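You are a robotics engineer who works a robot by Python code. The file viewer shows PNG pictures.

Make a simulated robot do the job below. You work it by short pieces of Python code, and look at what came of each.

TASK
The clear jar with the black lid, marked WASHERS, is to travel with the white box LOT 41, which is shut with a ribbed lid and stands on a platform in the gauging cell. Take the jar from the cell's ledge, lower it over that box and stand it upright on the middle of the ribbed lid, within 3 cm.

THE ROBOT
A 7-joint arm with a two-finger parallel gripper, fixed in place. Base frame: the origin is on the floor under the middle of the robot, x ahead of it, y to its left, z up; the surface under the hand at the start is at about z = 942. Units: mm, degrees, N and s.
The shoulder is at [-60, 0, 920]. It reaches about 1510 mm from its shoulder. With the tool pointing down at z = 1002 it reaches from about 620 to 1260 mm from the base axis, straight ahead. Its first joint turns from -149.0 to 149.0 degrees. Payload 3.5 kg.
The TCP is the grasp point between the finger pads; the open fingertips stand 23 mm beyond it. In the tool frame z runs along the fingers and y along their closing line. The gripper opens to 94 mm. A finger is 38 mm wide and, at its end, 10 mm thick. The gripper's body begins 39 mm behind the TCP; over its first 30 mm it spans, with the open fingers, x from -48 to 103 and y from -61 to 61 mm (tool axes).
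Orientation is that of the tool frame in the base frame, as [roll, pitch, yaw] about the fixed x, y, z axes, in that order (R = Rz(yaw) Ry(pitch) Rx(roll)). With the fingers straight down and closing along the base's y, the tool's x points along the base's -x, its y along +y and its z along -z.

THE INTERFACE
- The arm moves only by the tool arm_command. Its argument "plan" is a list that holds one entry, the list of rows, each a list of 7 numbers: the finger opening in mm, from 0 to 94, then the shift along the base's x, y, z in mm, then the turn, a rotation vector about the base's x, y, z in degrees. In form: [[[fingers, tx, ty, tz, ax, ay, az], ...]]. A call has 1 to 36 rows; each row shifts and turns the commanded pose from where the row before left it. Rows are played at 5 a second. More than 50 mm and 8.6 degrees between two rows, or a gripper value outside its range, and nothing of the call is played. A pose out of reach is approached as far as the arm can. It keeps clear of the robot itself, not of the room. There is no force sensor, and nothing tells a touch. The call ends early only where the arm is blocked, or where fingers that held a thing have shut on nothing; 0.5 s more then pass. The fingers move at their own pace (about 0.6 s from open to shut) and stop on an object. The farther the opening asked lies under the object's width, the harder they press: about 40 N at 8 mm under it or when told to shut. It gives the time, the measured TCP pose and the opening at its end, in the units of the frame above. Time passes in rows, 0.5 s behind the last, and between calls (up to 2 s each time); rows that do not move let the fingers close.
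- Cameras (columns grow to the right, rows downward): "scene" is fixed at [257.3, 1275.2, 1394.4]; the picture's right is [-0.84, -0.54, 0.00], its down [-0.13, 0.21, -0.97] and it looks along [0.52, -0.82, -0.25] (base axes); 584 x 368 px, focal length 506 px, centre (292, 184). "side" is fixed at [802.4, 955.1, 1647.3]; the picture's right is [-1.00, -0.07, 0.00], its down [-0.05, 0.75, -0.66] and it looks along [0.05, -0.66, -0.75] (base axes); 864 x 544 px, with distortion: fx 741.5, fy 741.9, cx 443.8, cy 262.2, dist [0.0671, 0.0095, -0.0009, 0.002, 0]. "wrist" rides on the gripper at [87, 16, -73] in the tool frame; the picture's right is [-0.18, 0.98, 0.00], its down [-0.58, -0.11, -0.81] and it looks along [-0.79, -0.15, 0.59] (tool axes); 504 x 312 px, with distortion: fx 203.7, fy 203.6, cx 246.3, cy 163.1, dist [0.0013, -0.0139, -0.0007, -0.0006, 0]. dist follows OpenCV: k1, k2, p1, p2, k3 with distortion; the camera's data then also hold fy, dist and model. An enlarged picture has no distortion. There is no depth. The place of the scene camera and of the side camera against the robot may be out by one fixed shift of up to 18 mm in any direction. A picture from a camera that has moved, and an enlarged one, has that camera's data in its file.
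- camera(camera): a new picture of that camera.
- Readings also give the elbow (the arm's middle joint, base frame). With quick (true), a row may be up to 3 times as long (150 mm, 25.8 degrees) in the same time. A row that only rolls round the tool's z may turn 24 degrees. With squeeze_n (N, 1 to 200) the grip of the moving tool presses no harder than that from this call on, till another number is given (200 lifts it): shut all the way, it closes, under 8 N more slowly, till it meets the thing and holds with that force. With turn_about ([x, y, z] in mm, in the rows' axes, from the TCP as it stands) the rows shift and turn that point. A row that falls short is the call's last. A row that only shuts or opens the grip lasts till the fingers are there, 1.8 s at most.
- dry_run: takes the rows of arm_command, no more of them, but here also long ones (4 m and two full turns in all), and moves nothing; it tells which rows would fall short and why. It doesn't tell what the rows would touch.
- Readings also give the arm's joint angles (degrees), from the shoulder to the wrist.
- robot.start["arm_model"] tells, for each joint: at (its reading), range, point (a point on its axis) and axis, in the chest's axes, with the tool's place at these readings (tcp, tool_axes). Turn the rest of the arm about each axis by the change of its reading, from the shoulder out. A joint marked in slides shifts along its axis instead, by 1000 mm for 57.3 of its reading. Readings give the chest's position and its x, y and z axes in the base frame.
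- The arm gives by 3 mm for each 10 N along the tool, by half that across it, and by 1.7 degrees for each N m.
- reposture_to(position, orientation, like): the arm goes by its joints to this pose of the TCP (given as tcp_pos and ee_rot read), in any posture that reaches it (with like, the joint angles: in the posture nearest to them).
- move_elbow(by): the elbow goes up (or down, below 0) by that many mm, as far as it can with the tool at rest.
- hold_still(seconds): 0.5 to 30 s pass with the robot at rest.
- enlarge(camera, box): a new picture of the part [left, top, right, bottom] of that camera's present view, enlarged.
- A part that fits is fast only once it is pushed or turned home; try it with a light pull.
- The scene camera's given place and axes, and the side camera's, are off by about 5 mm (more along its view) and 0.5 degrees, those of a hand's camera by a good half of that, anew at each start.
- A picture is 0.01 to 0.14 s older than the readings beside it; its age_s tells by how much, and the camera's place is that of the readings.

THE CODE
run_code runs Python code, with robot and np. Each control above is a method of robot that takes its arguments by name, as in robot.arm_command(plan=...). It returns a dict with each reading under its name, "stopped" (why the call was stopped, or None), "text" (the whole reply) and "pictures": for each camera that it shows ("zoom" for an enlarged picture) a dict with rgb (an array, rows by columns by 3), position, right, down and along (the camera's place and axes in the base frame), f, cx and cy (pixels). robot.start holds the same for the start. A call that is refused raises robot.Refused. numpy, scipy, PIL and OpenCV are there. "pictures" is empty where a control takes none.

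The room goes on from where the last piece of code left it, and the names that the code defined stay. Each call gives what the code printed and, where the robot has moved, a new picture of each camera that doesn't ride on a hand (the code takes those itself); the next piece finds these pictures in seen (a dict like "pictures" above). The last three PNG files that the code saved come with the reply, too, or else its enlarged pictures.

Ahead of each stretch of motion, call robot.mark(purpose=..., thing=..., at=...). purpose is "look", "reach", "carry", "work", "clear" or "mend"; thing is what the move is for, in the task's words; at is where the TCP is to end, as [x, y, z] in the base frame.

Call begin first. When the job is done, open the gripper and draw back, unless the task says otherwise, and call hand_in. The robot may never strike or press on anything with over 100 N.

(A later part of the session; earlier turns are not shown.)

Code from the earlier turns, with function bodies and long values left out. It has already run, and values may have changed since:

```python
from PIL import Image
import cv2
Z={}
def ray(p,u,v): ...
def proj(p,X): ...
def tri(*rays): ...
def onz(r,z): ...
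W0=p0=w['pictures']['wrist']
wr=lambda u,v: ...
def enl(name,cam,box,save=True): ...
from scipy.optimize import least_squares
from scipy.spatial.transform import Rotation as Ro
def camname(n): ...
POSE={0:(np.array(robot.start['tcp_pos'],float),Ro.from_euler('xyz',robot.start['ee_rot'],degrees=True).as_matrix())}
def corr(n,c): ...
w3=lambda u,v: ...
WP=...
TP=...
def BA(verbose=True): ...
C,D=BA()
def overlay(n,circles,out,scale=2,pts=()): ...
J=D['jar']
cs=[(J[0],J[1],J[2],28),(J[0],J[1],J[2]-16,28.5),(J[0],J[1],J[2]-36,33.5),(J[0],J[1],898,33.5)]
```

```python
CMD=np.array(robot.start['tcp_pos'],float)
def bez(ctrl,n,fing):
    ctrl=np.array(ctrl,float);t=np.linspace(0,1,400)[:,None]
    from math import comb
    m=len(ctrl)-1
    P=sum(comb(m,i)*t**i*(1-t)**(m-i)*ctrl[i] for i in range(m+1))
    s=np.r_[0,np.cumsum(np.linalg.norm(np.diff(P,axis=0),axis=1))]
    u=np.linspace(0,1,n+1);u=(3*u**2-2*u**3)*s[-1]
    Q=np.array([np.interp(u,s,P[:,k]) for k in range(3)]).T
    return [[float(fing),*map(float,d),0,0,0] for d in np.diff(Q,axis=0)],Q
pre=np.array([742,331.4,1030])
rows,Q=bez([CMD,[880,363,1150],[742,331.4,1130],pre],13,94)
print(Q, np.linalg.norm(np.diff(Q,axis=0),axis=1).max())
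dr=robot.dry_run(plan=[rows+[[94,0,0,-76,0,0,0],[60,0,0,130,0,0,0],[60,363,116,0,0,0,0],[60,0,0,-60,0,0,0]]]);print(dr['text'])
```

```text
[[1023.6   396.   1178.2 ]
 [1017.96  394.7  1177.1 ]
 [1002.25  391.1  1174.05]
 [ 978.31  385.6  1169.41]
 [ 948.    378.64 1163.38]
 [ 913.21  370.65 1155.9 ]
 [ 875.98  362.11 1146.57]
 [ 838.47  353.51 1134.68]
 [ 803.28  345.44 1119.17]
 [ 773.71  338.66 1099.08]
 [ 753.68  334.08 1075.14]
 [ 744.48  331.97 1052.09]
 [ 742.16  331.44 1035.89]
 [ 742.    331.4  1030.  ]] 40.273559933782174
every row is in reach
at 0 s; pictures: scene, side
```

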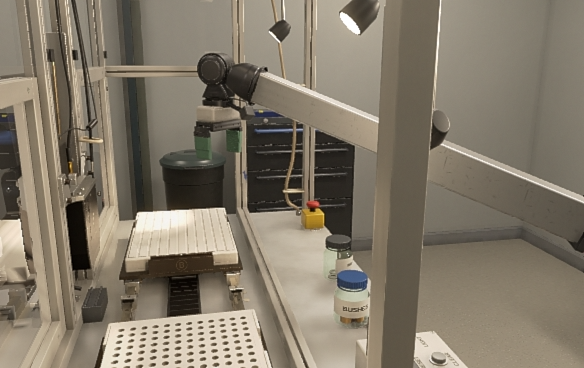

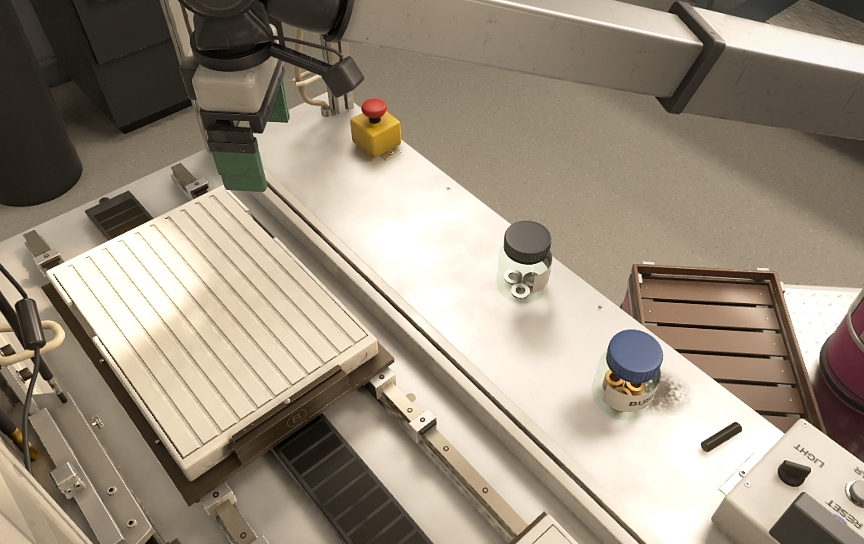

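```python
robot.mark(purpose='reach',thing='clear jar with the black lid, marked WASHERS',at=[742,331.4,954])
r=robot.arm_command(plan=[rows]);CMD=pre.copy()
print(r['text'])
def setpose(k,r): POSE[k]=(np.array(r['tcp_pos'],float),Ro.from_euler('xyz',r['ee_rot'],degrees=True).as_matrix())
setpose(1,r)
Z['w1']=robot.camera(camera='wrist')['pictures']['wrist']
enl('p1_side','side',[450,130,620,315],False);enl('p1_scene','scene',[295,175,385,265],False)
tp=[POSE[1][0]+POSE[1][1]@D[k] for k in TP]
overlay('w1',cs,'o1.png',3,tp);overlay('p1_side',cs,'o2.png',2,tp);overlay('p1_scene',cs,'o3.png',3,tp)
```

```text
time: 3.6
tcp_pos: [743.7, 329.7, 1031.4]
ee_rot: [-179.9, 0.0, -180.0]
opening: 94.1
joint angles: [-22.3, 108.2, 10.4, 11.0, 0.0, -108.2, 22.4]
elbow: [657.5, 295.5, 1173.3]
joints allow a turn about the tool's z of: [150.0, -20.0]
chest position: [-60.5, 1.6, 918.7]
chest axes: [[1.0, 0.0, 0.0002], [0.0, 1.0, -0.0007], [-0.0002, 0.0007, 1.0]]
at 4 s; pictures: scene, side, o1.png, o2.png, o3.png
```

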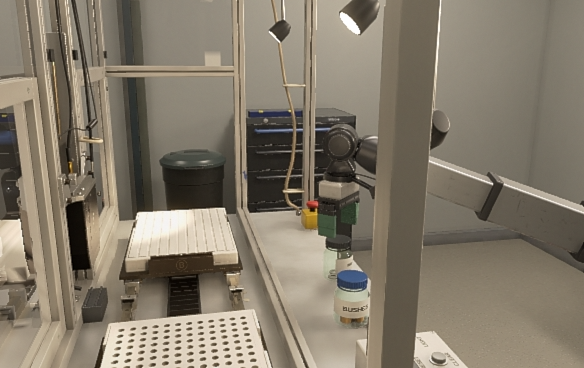

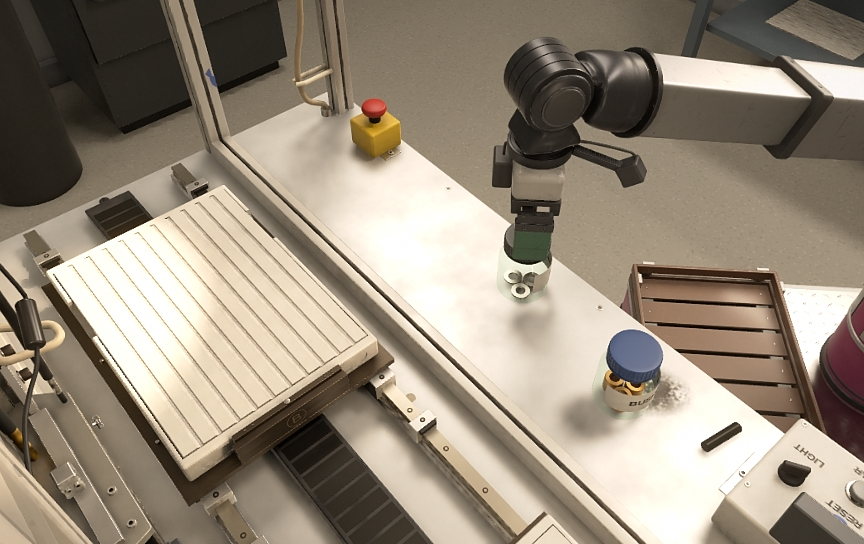

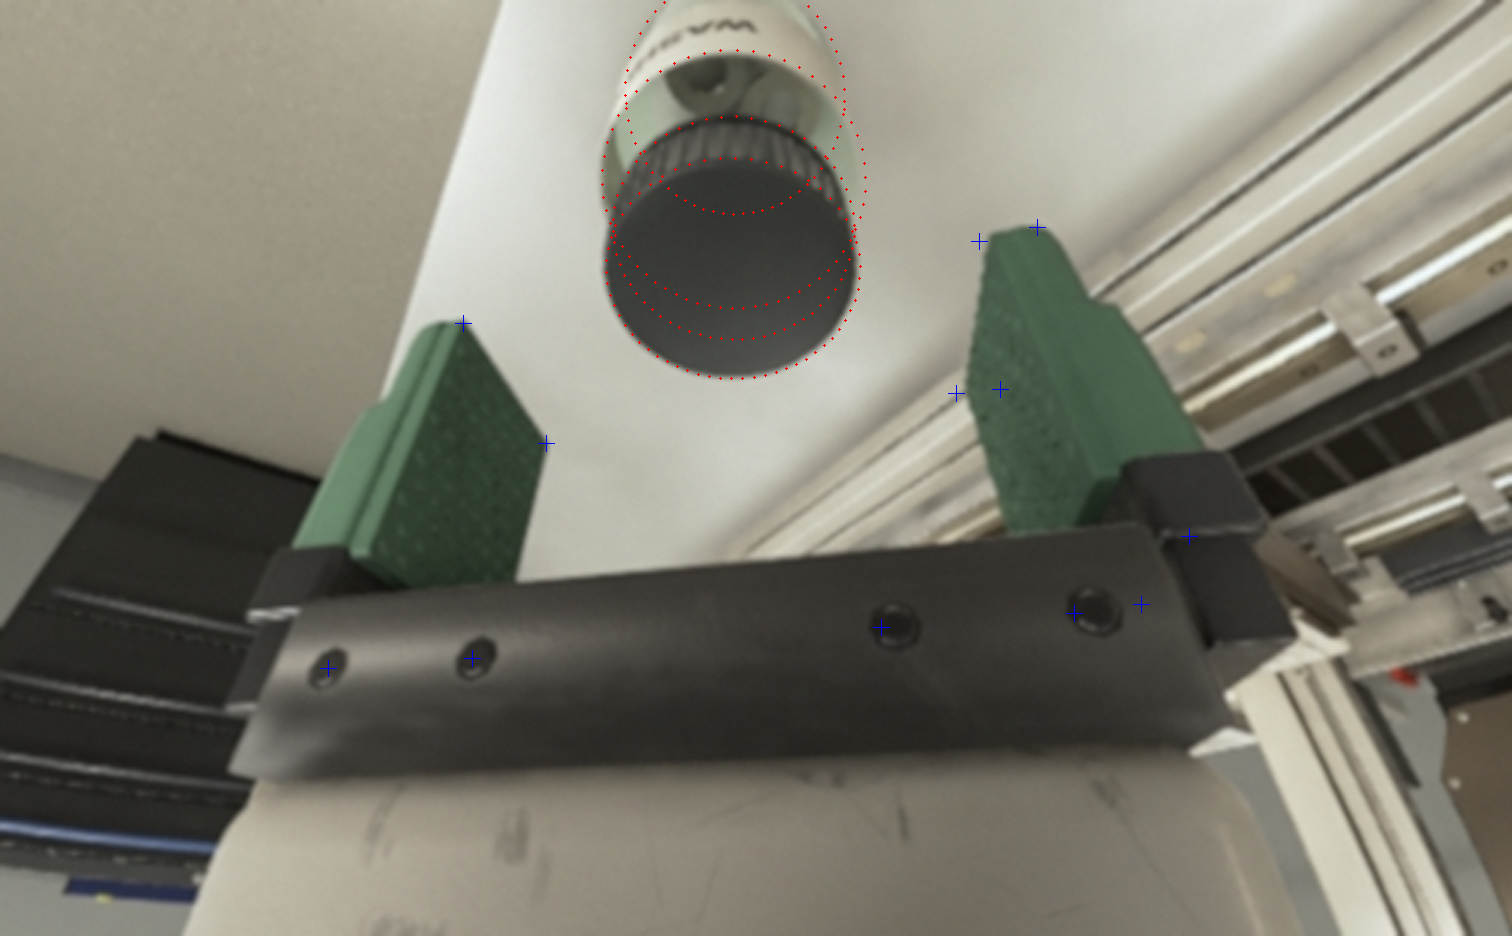

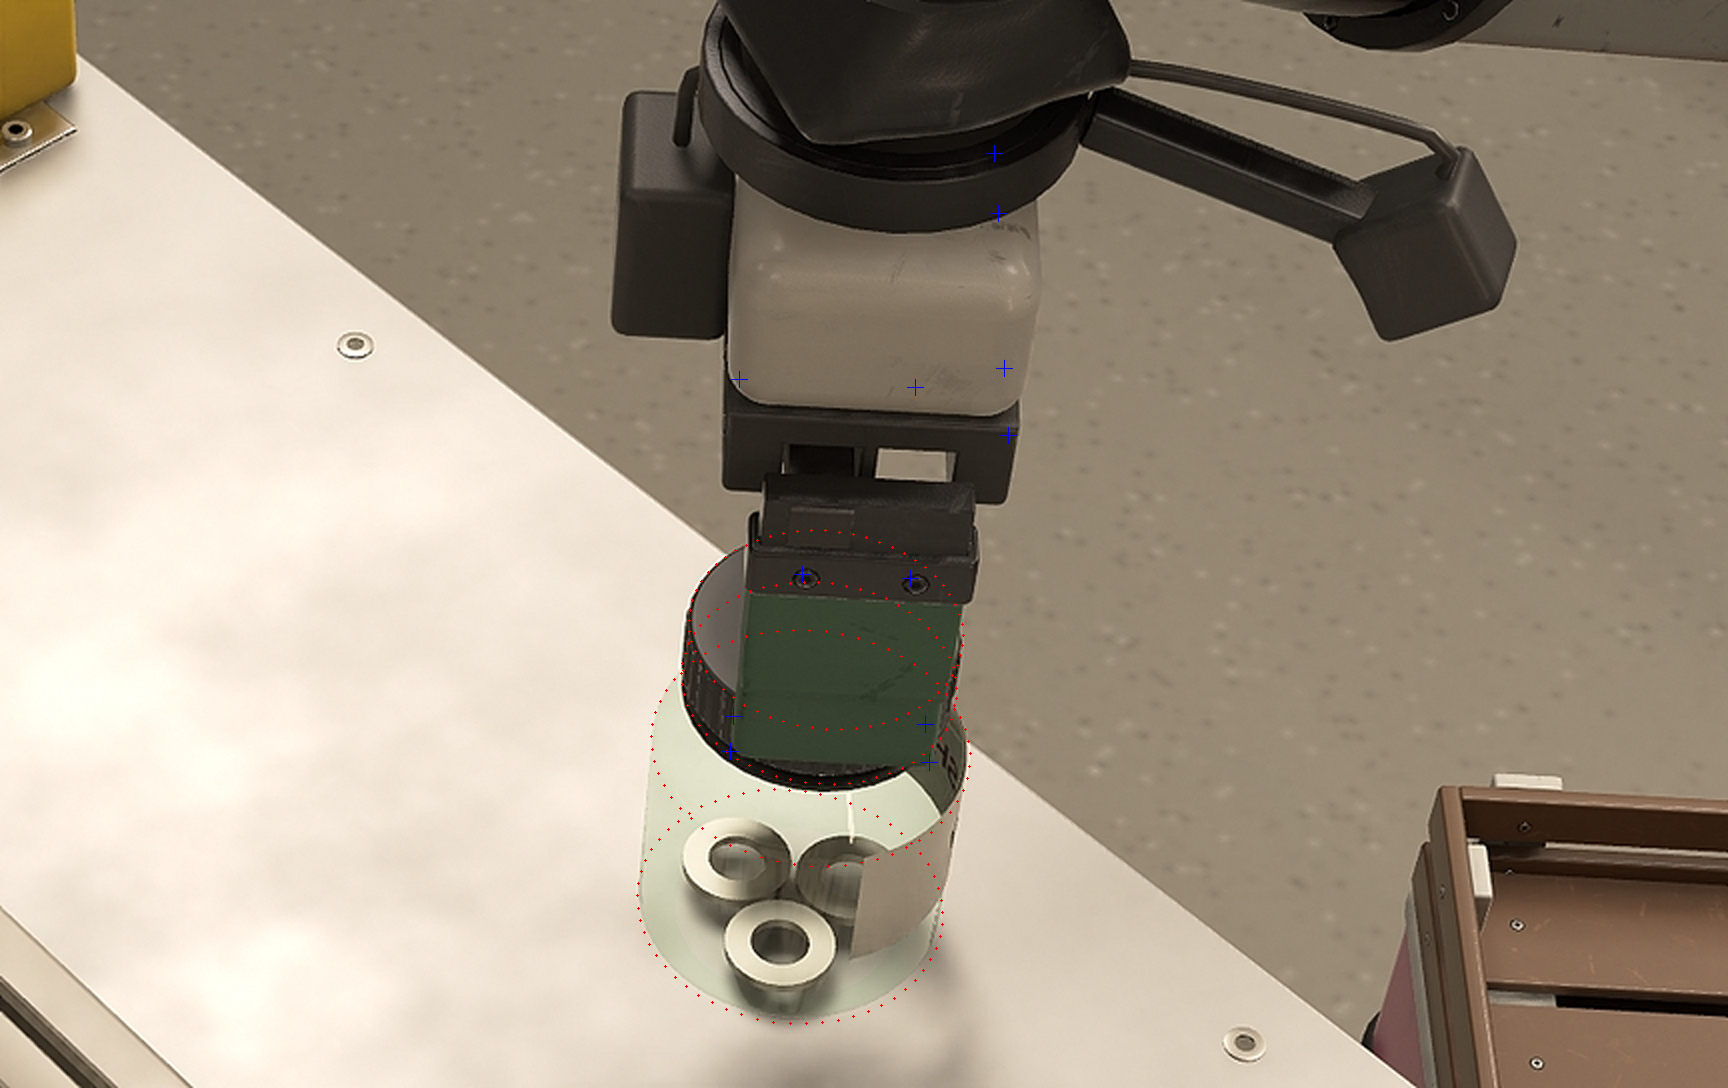

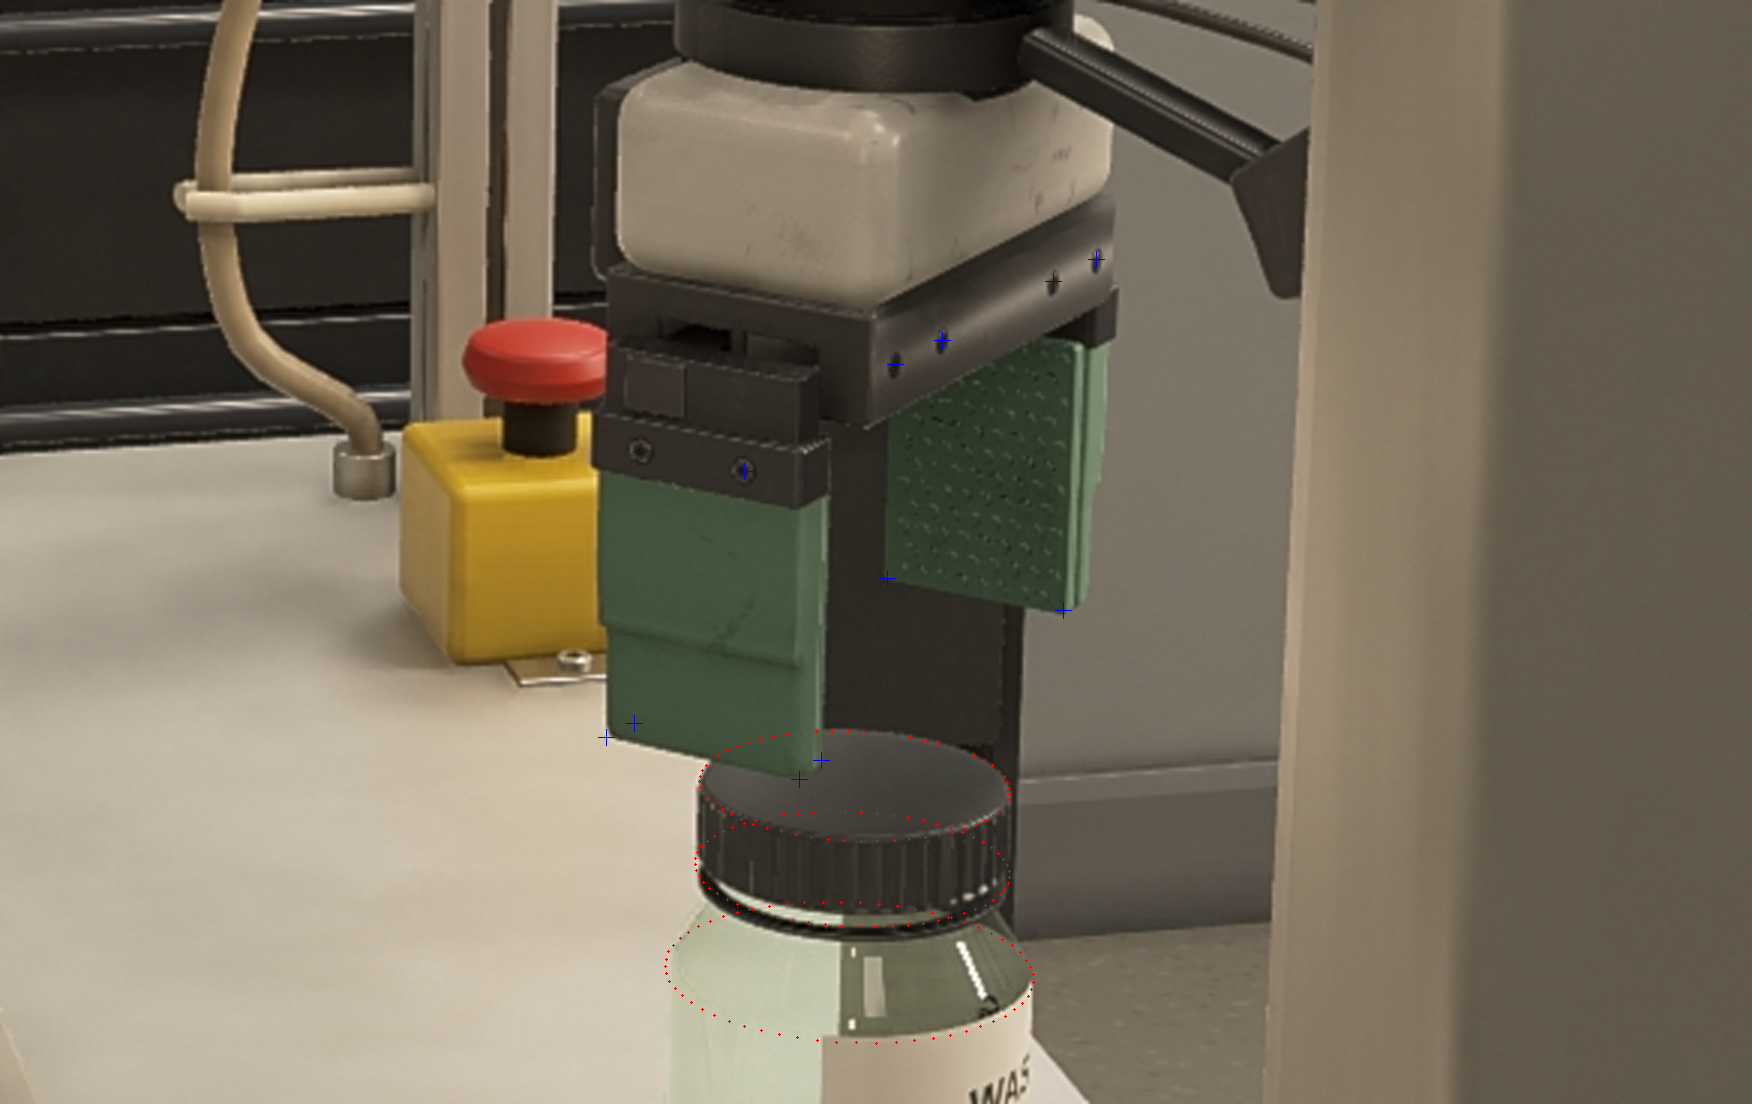

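```python
cur=POSE[1][0]
g=np.array([742.3,331.0,954.5])
rows,Q=bez([cur,[g[0],g[1],1010],g],6,94)
r=robot.arm_command(plan=[rows+[[0,0,0,0,0,0,0]]],squeeze_n=30)
print(r['text']);setpose(2,r)
Z['w2']=robot.camera(camera='wrist')['pictures']['wrist']
enl('p2_side','side',[460,190,610,330],False);enl('p2_scene','scene',[300,205,380,290],False)
tp=[POSE[2][0]+POSE[2][1]@D[k] for k in ('s1','s2','s3','s4')]
overlay('w2',cs,'o1.png',2,tp);overlay('p2_side',cs,'o2.png',2,tp);overlay('p2_scene',cs,'o3.png',3,tp)
```

```text
time: 6.4
tcp_pos: [741.0, 331.6, 955.3]
ee_rot: [-179.8, 0.0, 180.0]
opening: 65.2
joint angles: [-22.5, 103.5, 9.8, 10.4, -0.2, -103.5, 22.4]
elbow: [648.7, 293.9, 1104.9]
joints allow a turn about the tool's z of: [150.0, -190.0]
chest position: [-60.5, 1.6, 918.7]
chest axes: [[1.0, 0.0, 0.0002], [0.0, 1.0, -0.0007], [-0.0002, 0.0007, 1.0]]
at 6 s; pictures: scene, side, o1.png, o2.png, o3.png
```

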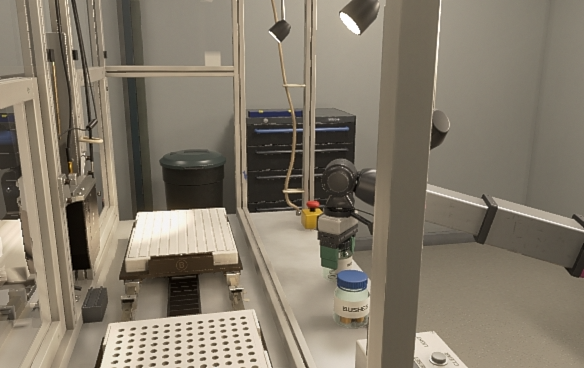

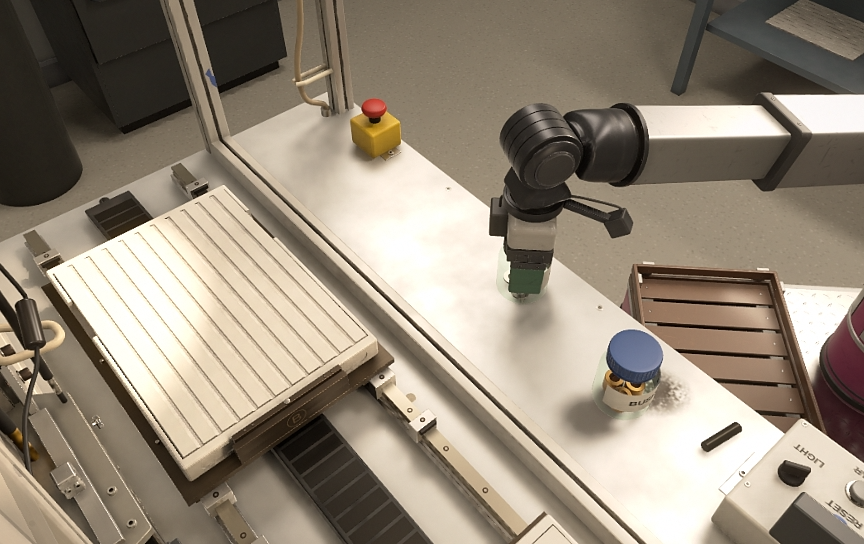

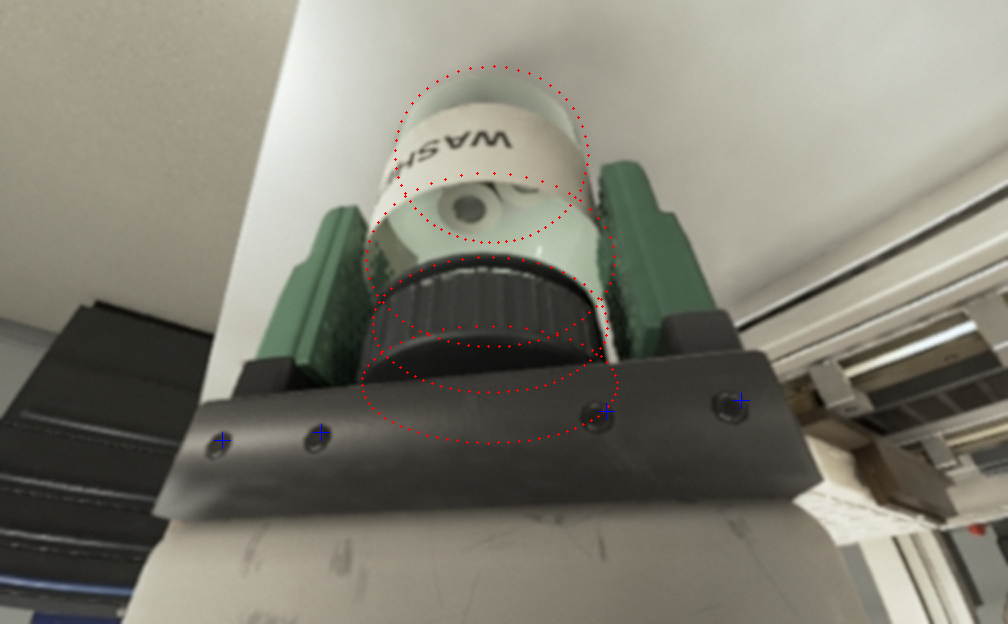

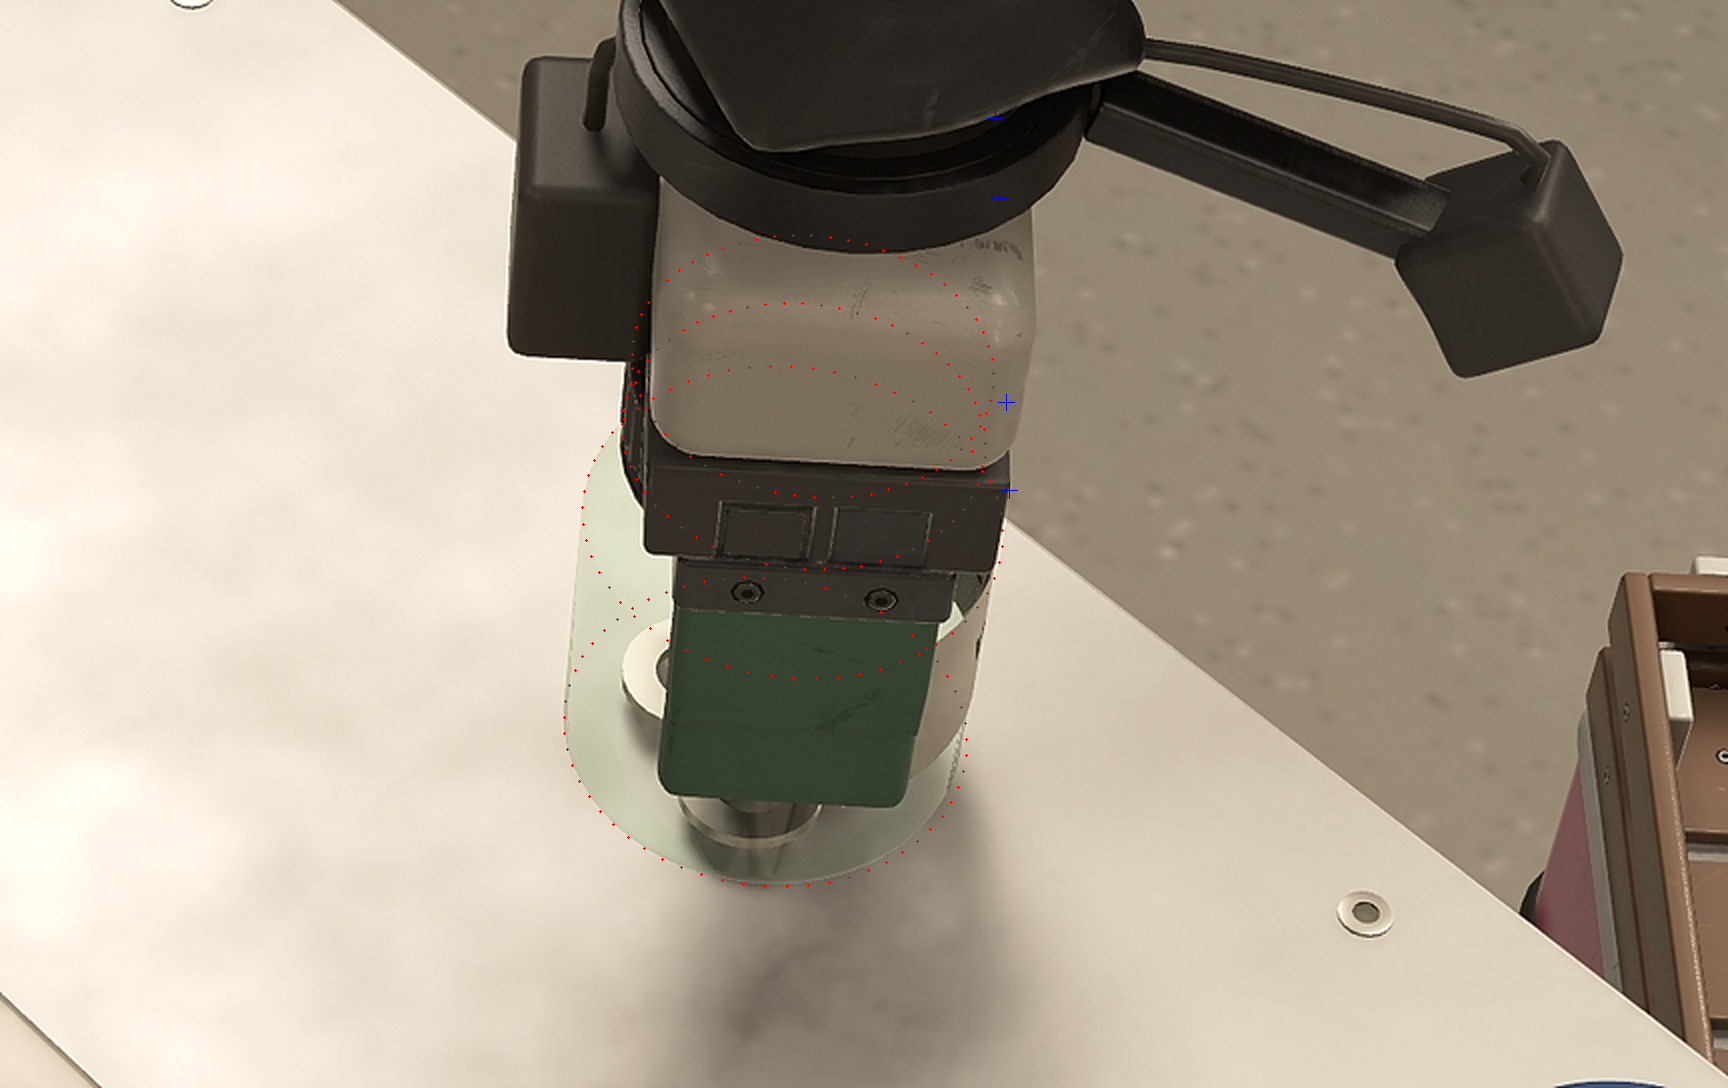

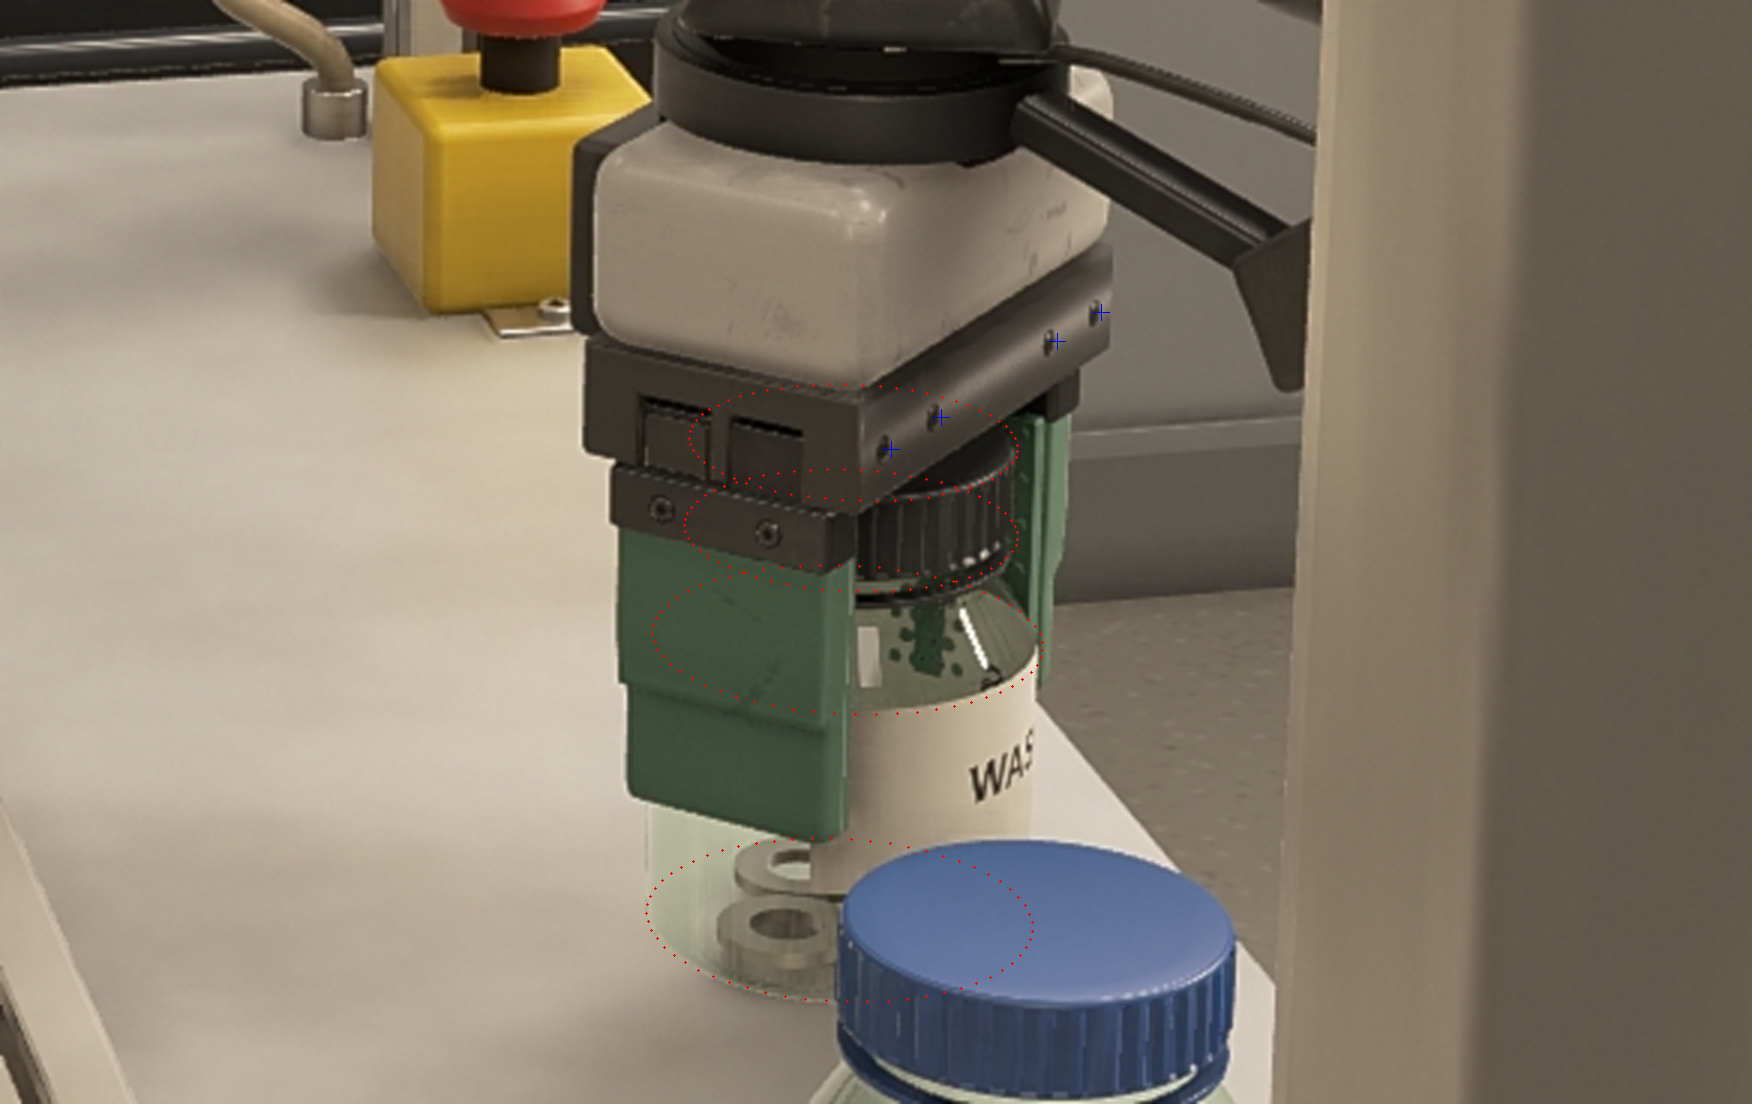

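```python
Z['f_side']=seen['side'];Z['f_scene']=seen['scene']
BC=np.mean([D[k] for k in('FL','FR','NR','NL')],0)
for n,a,b in [('loop',(63,333),(101.5,141)),('ferrite',(30,323),(91.5,124))]:
    X,e=tri(ray(corr('f_side',C),*a),ray(corr('f_scene',C),*b));print(n,X,e,(X-BC)@[.707,.707,0])
enl('box2_side','side',[20,170,420,510],False)
overlay('box2_side',[(*BC,30)],'o1.png',2,[D[k] for k in('FL','FR','NR','NL')]+[BC])
enl('lab_w','wrist',[385,205,504,300])
enl('edge_scene','scene',[115,235,215,290],False)
overlay('edge_scene',[],'o2.png',3,[D[k] for k in('NL','pin')])
```

```text
loop [1080.89  669.16 1220.94] [0.122353600628113, 0.122353600628231] 139.90889314245018
ferrite [1081.13  686.91 1255.52] [0.48833289168178795, 0.4883328916819619] 152.62593474650916
at 6 s; pictures: o1.png, lab_w.png, o2.png
```

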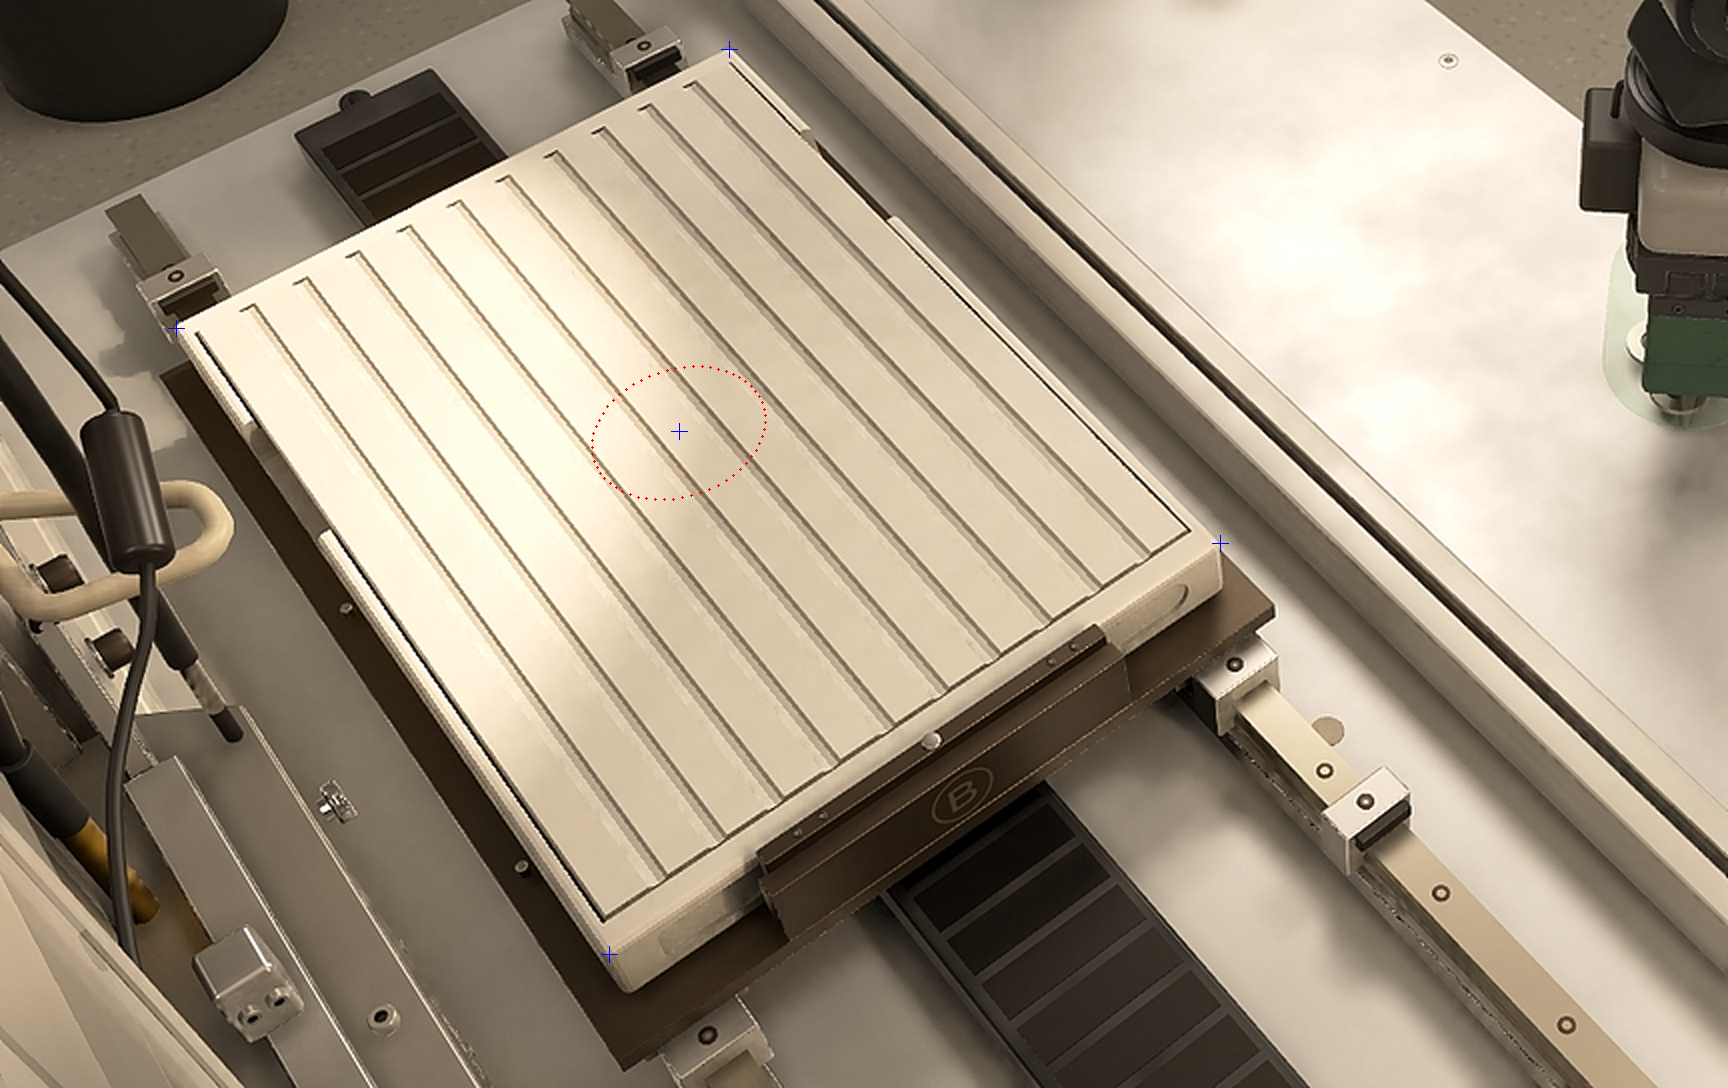

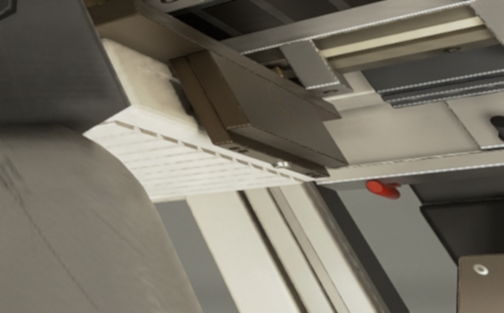

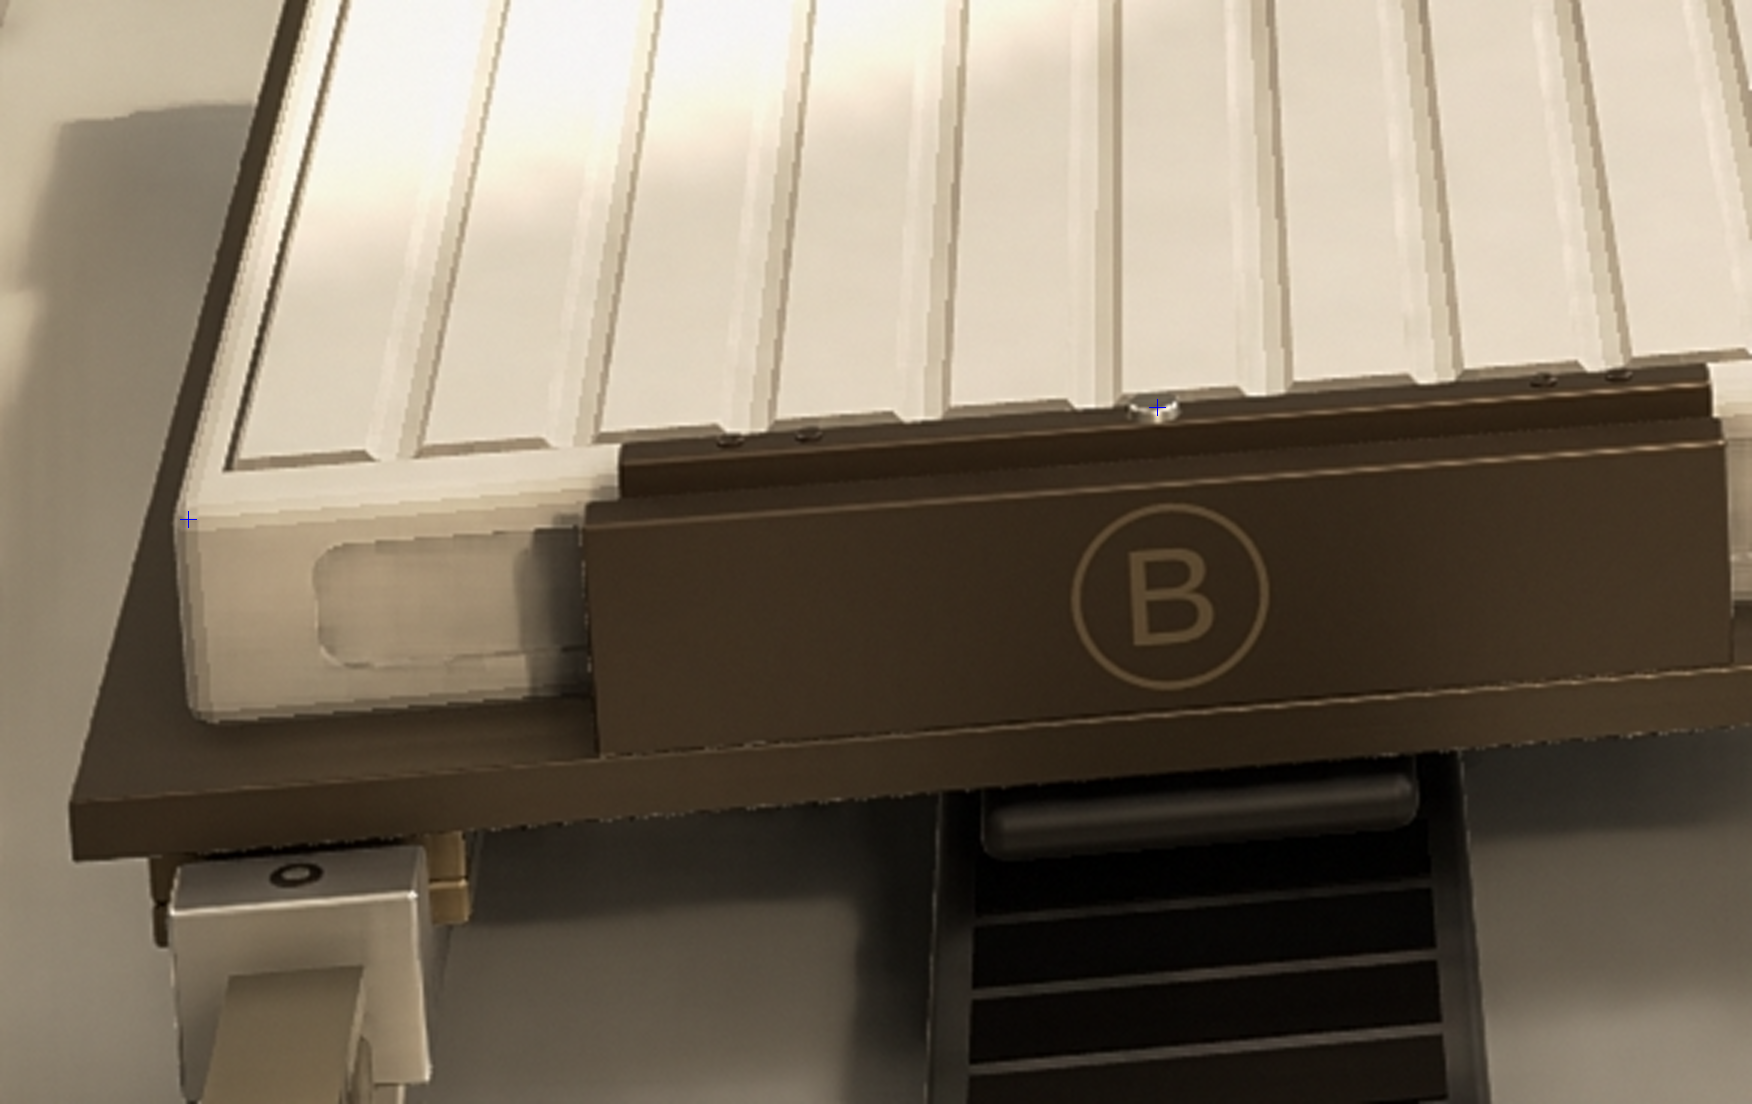

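```python
WP['ribNL']=[('box2_side',301.8,459.8,1.5),('edge_scene',76,156,1.5)]
WP['ribNR']=[('a_side',554,31,2),('a_scene',421,53,1.5)]
WP['platNL']=[('box2_side',310,531.5,2),('edge_scene',23.5,266.5,1.5)]
sc=lambda u,v,s:((u+.5)/s-.5,(v+.5)/s-.5)
TP['sa'][2].extend([(1,'p1_side',*sc(806,578,2),3),(1,'p1_scene',*sc(641,451,3),2)])
TP['sb'][2].extend([(1,'p1_side',*sc(915,583,2),3),(1,'p1_scene',*sc(742,470,3),2)])
TP['s1'][2].extend([(1,'p1_scene',*sc(895,364,3),2),(2,'p2_scene',*sc(884,449,3),2)])
TP['s4'][2].extend([(1,'p1_scene',*sc(1097,261,3),2),(2,'p2_scene',*sc(1095,313,3),2)])
WP['jar'].append(('w1',*sc(729,274,3),2))
C,D=BA(False)
for k in ('jar','ribNL','ribNR','plat','platNL','pin','es2','es3'):print(k,D[k])
BC=np.mean([D[k] for k in('FL','FR','NR','NL')],0);print(BC)
cur=POSE[2][0]
end=np.array([BC[0]-.5,BC[1],1050])
rows,Q=bez([cur,cur+[0,0,150],[(cur[0]+end[0])/2,(cur[1]+end[1])/2,1110],end+[0,0,60],end],18,0)
print(Q, np.linalg.norm(np.diff(Q,axis=0),axis=1).max())
print(robot.dry_run(plan=[rows])['text'])
```

```text
jar [741.81 330.4  985.66]
ribNL [1074.37  635.17  970.8 ]
ribNR [917.45 478.64 970.06]
plat [888.59 487.48 940.9 ]
platNL [1066.9   666.99  942.23]
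pin [987.52 569.25 975.84]
es2 [946.98 100.74 896.34]
es3 [926.91  78.73 895.63]
[1105.01  447.17  968.71]
[[ 741.    331.6   955.3 ]
 [ 741.06  331.62  959.5 ]
 [ 741.84  331.87  971.44]
 [ 745.17  332.93  989.86]
 [ 753.82  335.68 1012.65]
 [ 770.38  340.94 1036.3 ]
 [ 795.09  348.8  1057.09]
 [ 825.96  358.61 1073.23]
 [ 860.62  369.63 1084.73]
 [ 897.21  381.27 1092.23]
 [ 934.3   393.06 1096.37]
 [ 970.65  404.61 1097.6 ]
 [1005.15  415.58 1096.21]
 [1036.67  425.61 1092.34]
 [1064.03  434.3  1085.92]
 [1085.72  441.2  1076.73]
 [1099.5   445.58 1064.98]
 [1104.16  447.06 1054.18]
 [1104.51  447.17 1050.  ]] 39.13334636875811
every row is in reach
at 6 s; pictures: scene, side
```

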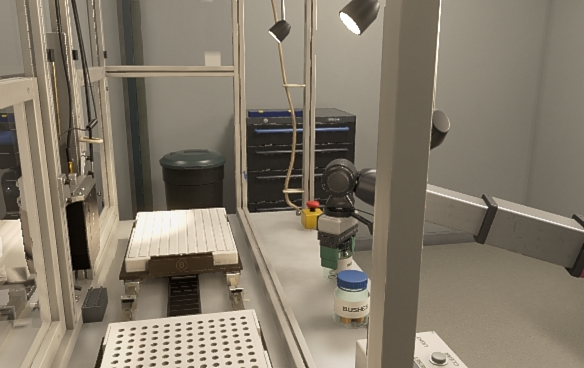

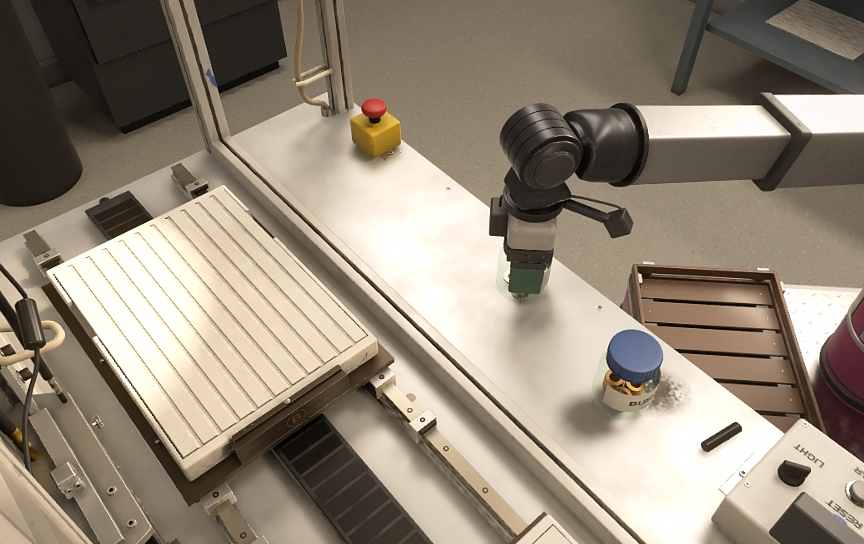

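```python
end=np.array([BC[0]-.5,BC[1],1053])
rows,Q=bez([cur,cur+[0,0,150],[(cur[0]+end[0])/2,(cur[1]+end[1])/2,1110],end+[0,0,60],end],18,0)
robot.mark(purpose='carry',thing='WASHERS jar to the middle of the ribbed lid of box LOT 41',at=[float(end[0]),float(end[1]),1032])
r=robot.arm_command(plan=[rows]);print(r['text']);setpose(3,r)
Z['w3']=robot.camera(camera='wrist')['pictures']['wrist']
enl('p3_side','side',[120,220,280,360],False);enl('p3_scene','scene',[140,175,220,250],False)
dlt=POSE[3][0]-POSE[2][0];J=D['jar']
cs=[(J[0],J[1],J[2],28),(J[0],J[1],J[2]-35,33),(J[0],J[1],898,33)]
c3=[(x+dlt[0],y+dlt[1],z+dlt[2],q) for x,y,z,q in cs]
tp=[POSE[3][0]+POSE[3][1]@D[k] for k in ('s1','s2','s3','s4')]+[[BC[0],BC[1],972]]
overlay('w3',c3,'o1.png',2,tp);overlay('p3_side',c3,'o2.png',2,tp);overlay('p3_scene',c3,'o3.png',3,tp)
```

```text
time: 8.8
tcp_pos: [822.2, 355.3, 1069.0]
ee_rot: [-180.0, 0.1, 179.9]
opening: 23.1
joint angles: [-21.8, 108.7, 13.0, 13.6, 0.0, -108.7, 21.9]
elbow: [733.6, 320.7, 1212.0]
joints allow a turn about the tool's z of: [150.0, -20.0]
chest position: [-60.4, 1.6, 918.7]
chest axes: [[1.0, 0.0, 0.0002], [0.0, 1.0, -0.0008], [-0.0002, 0.0008, 1.0]]
stopped in row 7: the held thing left the tool; the commanded pose is now the measured one
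at 9 s; pictures: scene, side, o1.png, o2.png, o3.png
```

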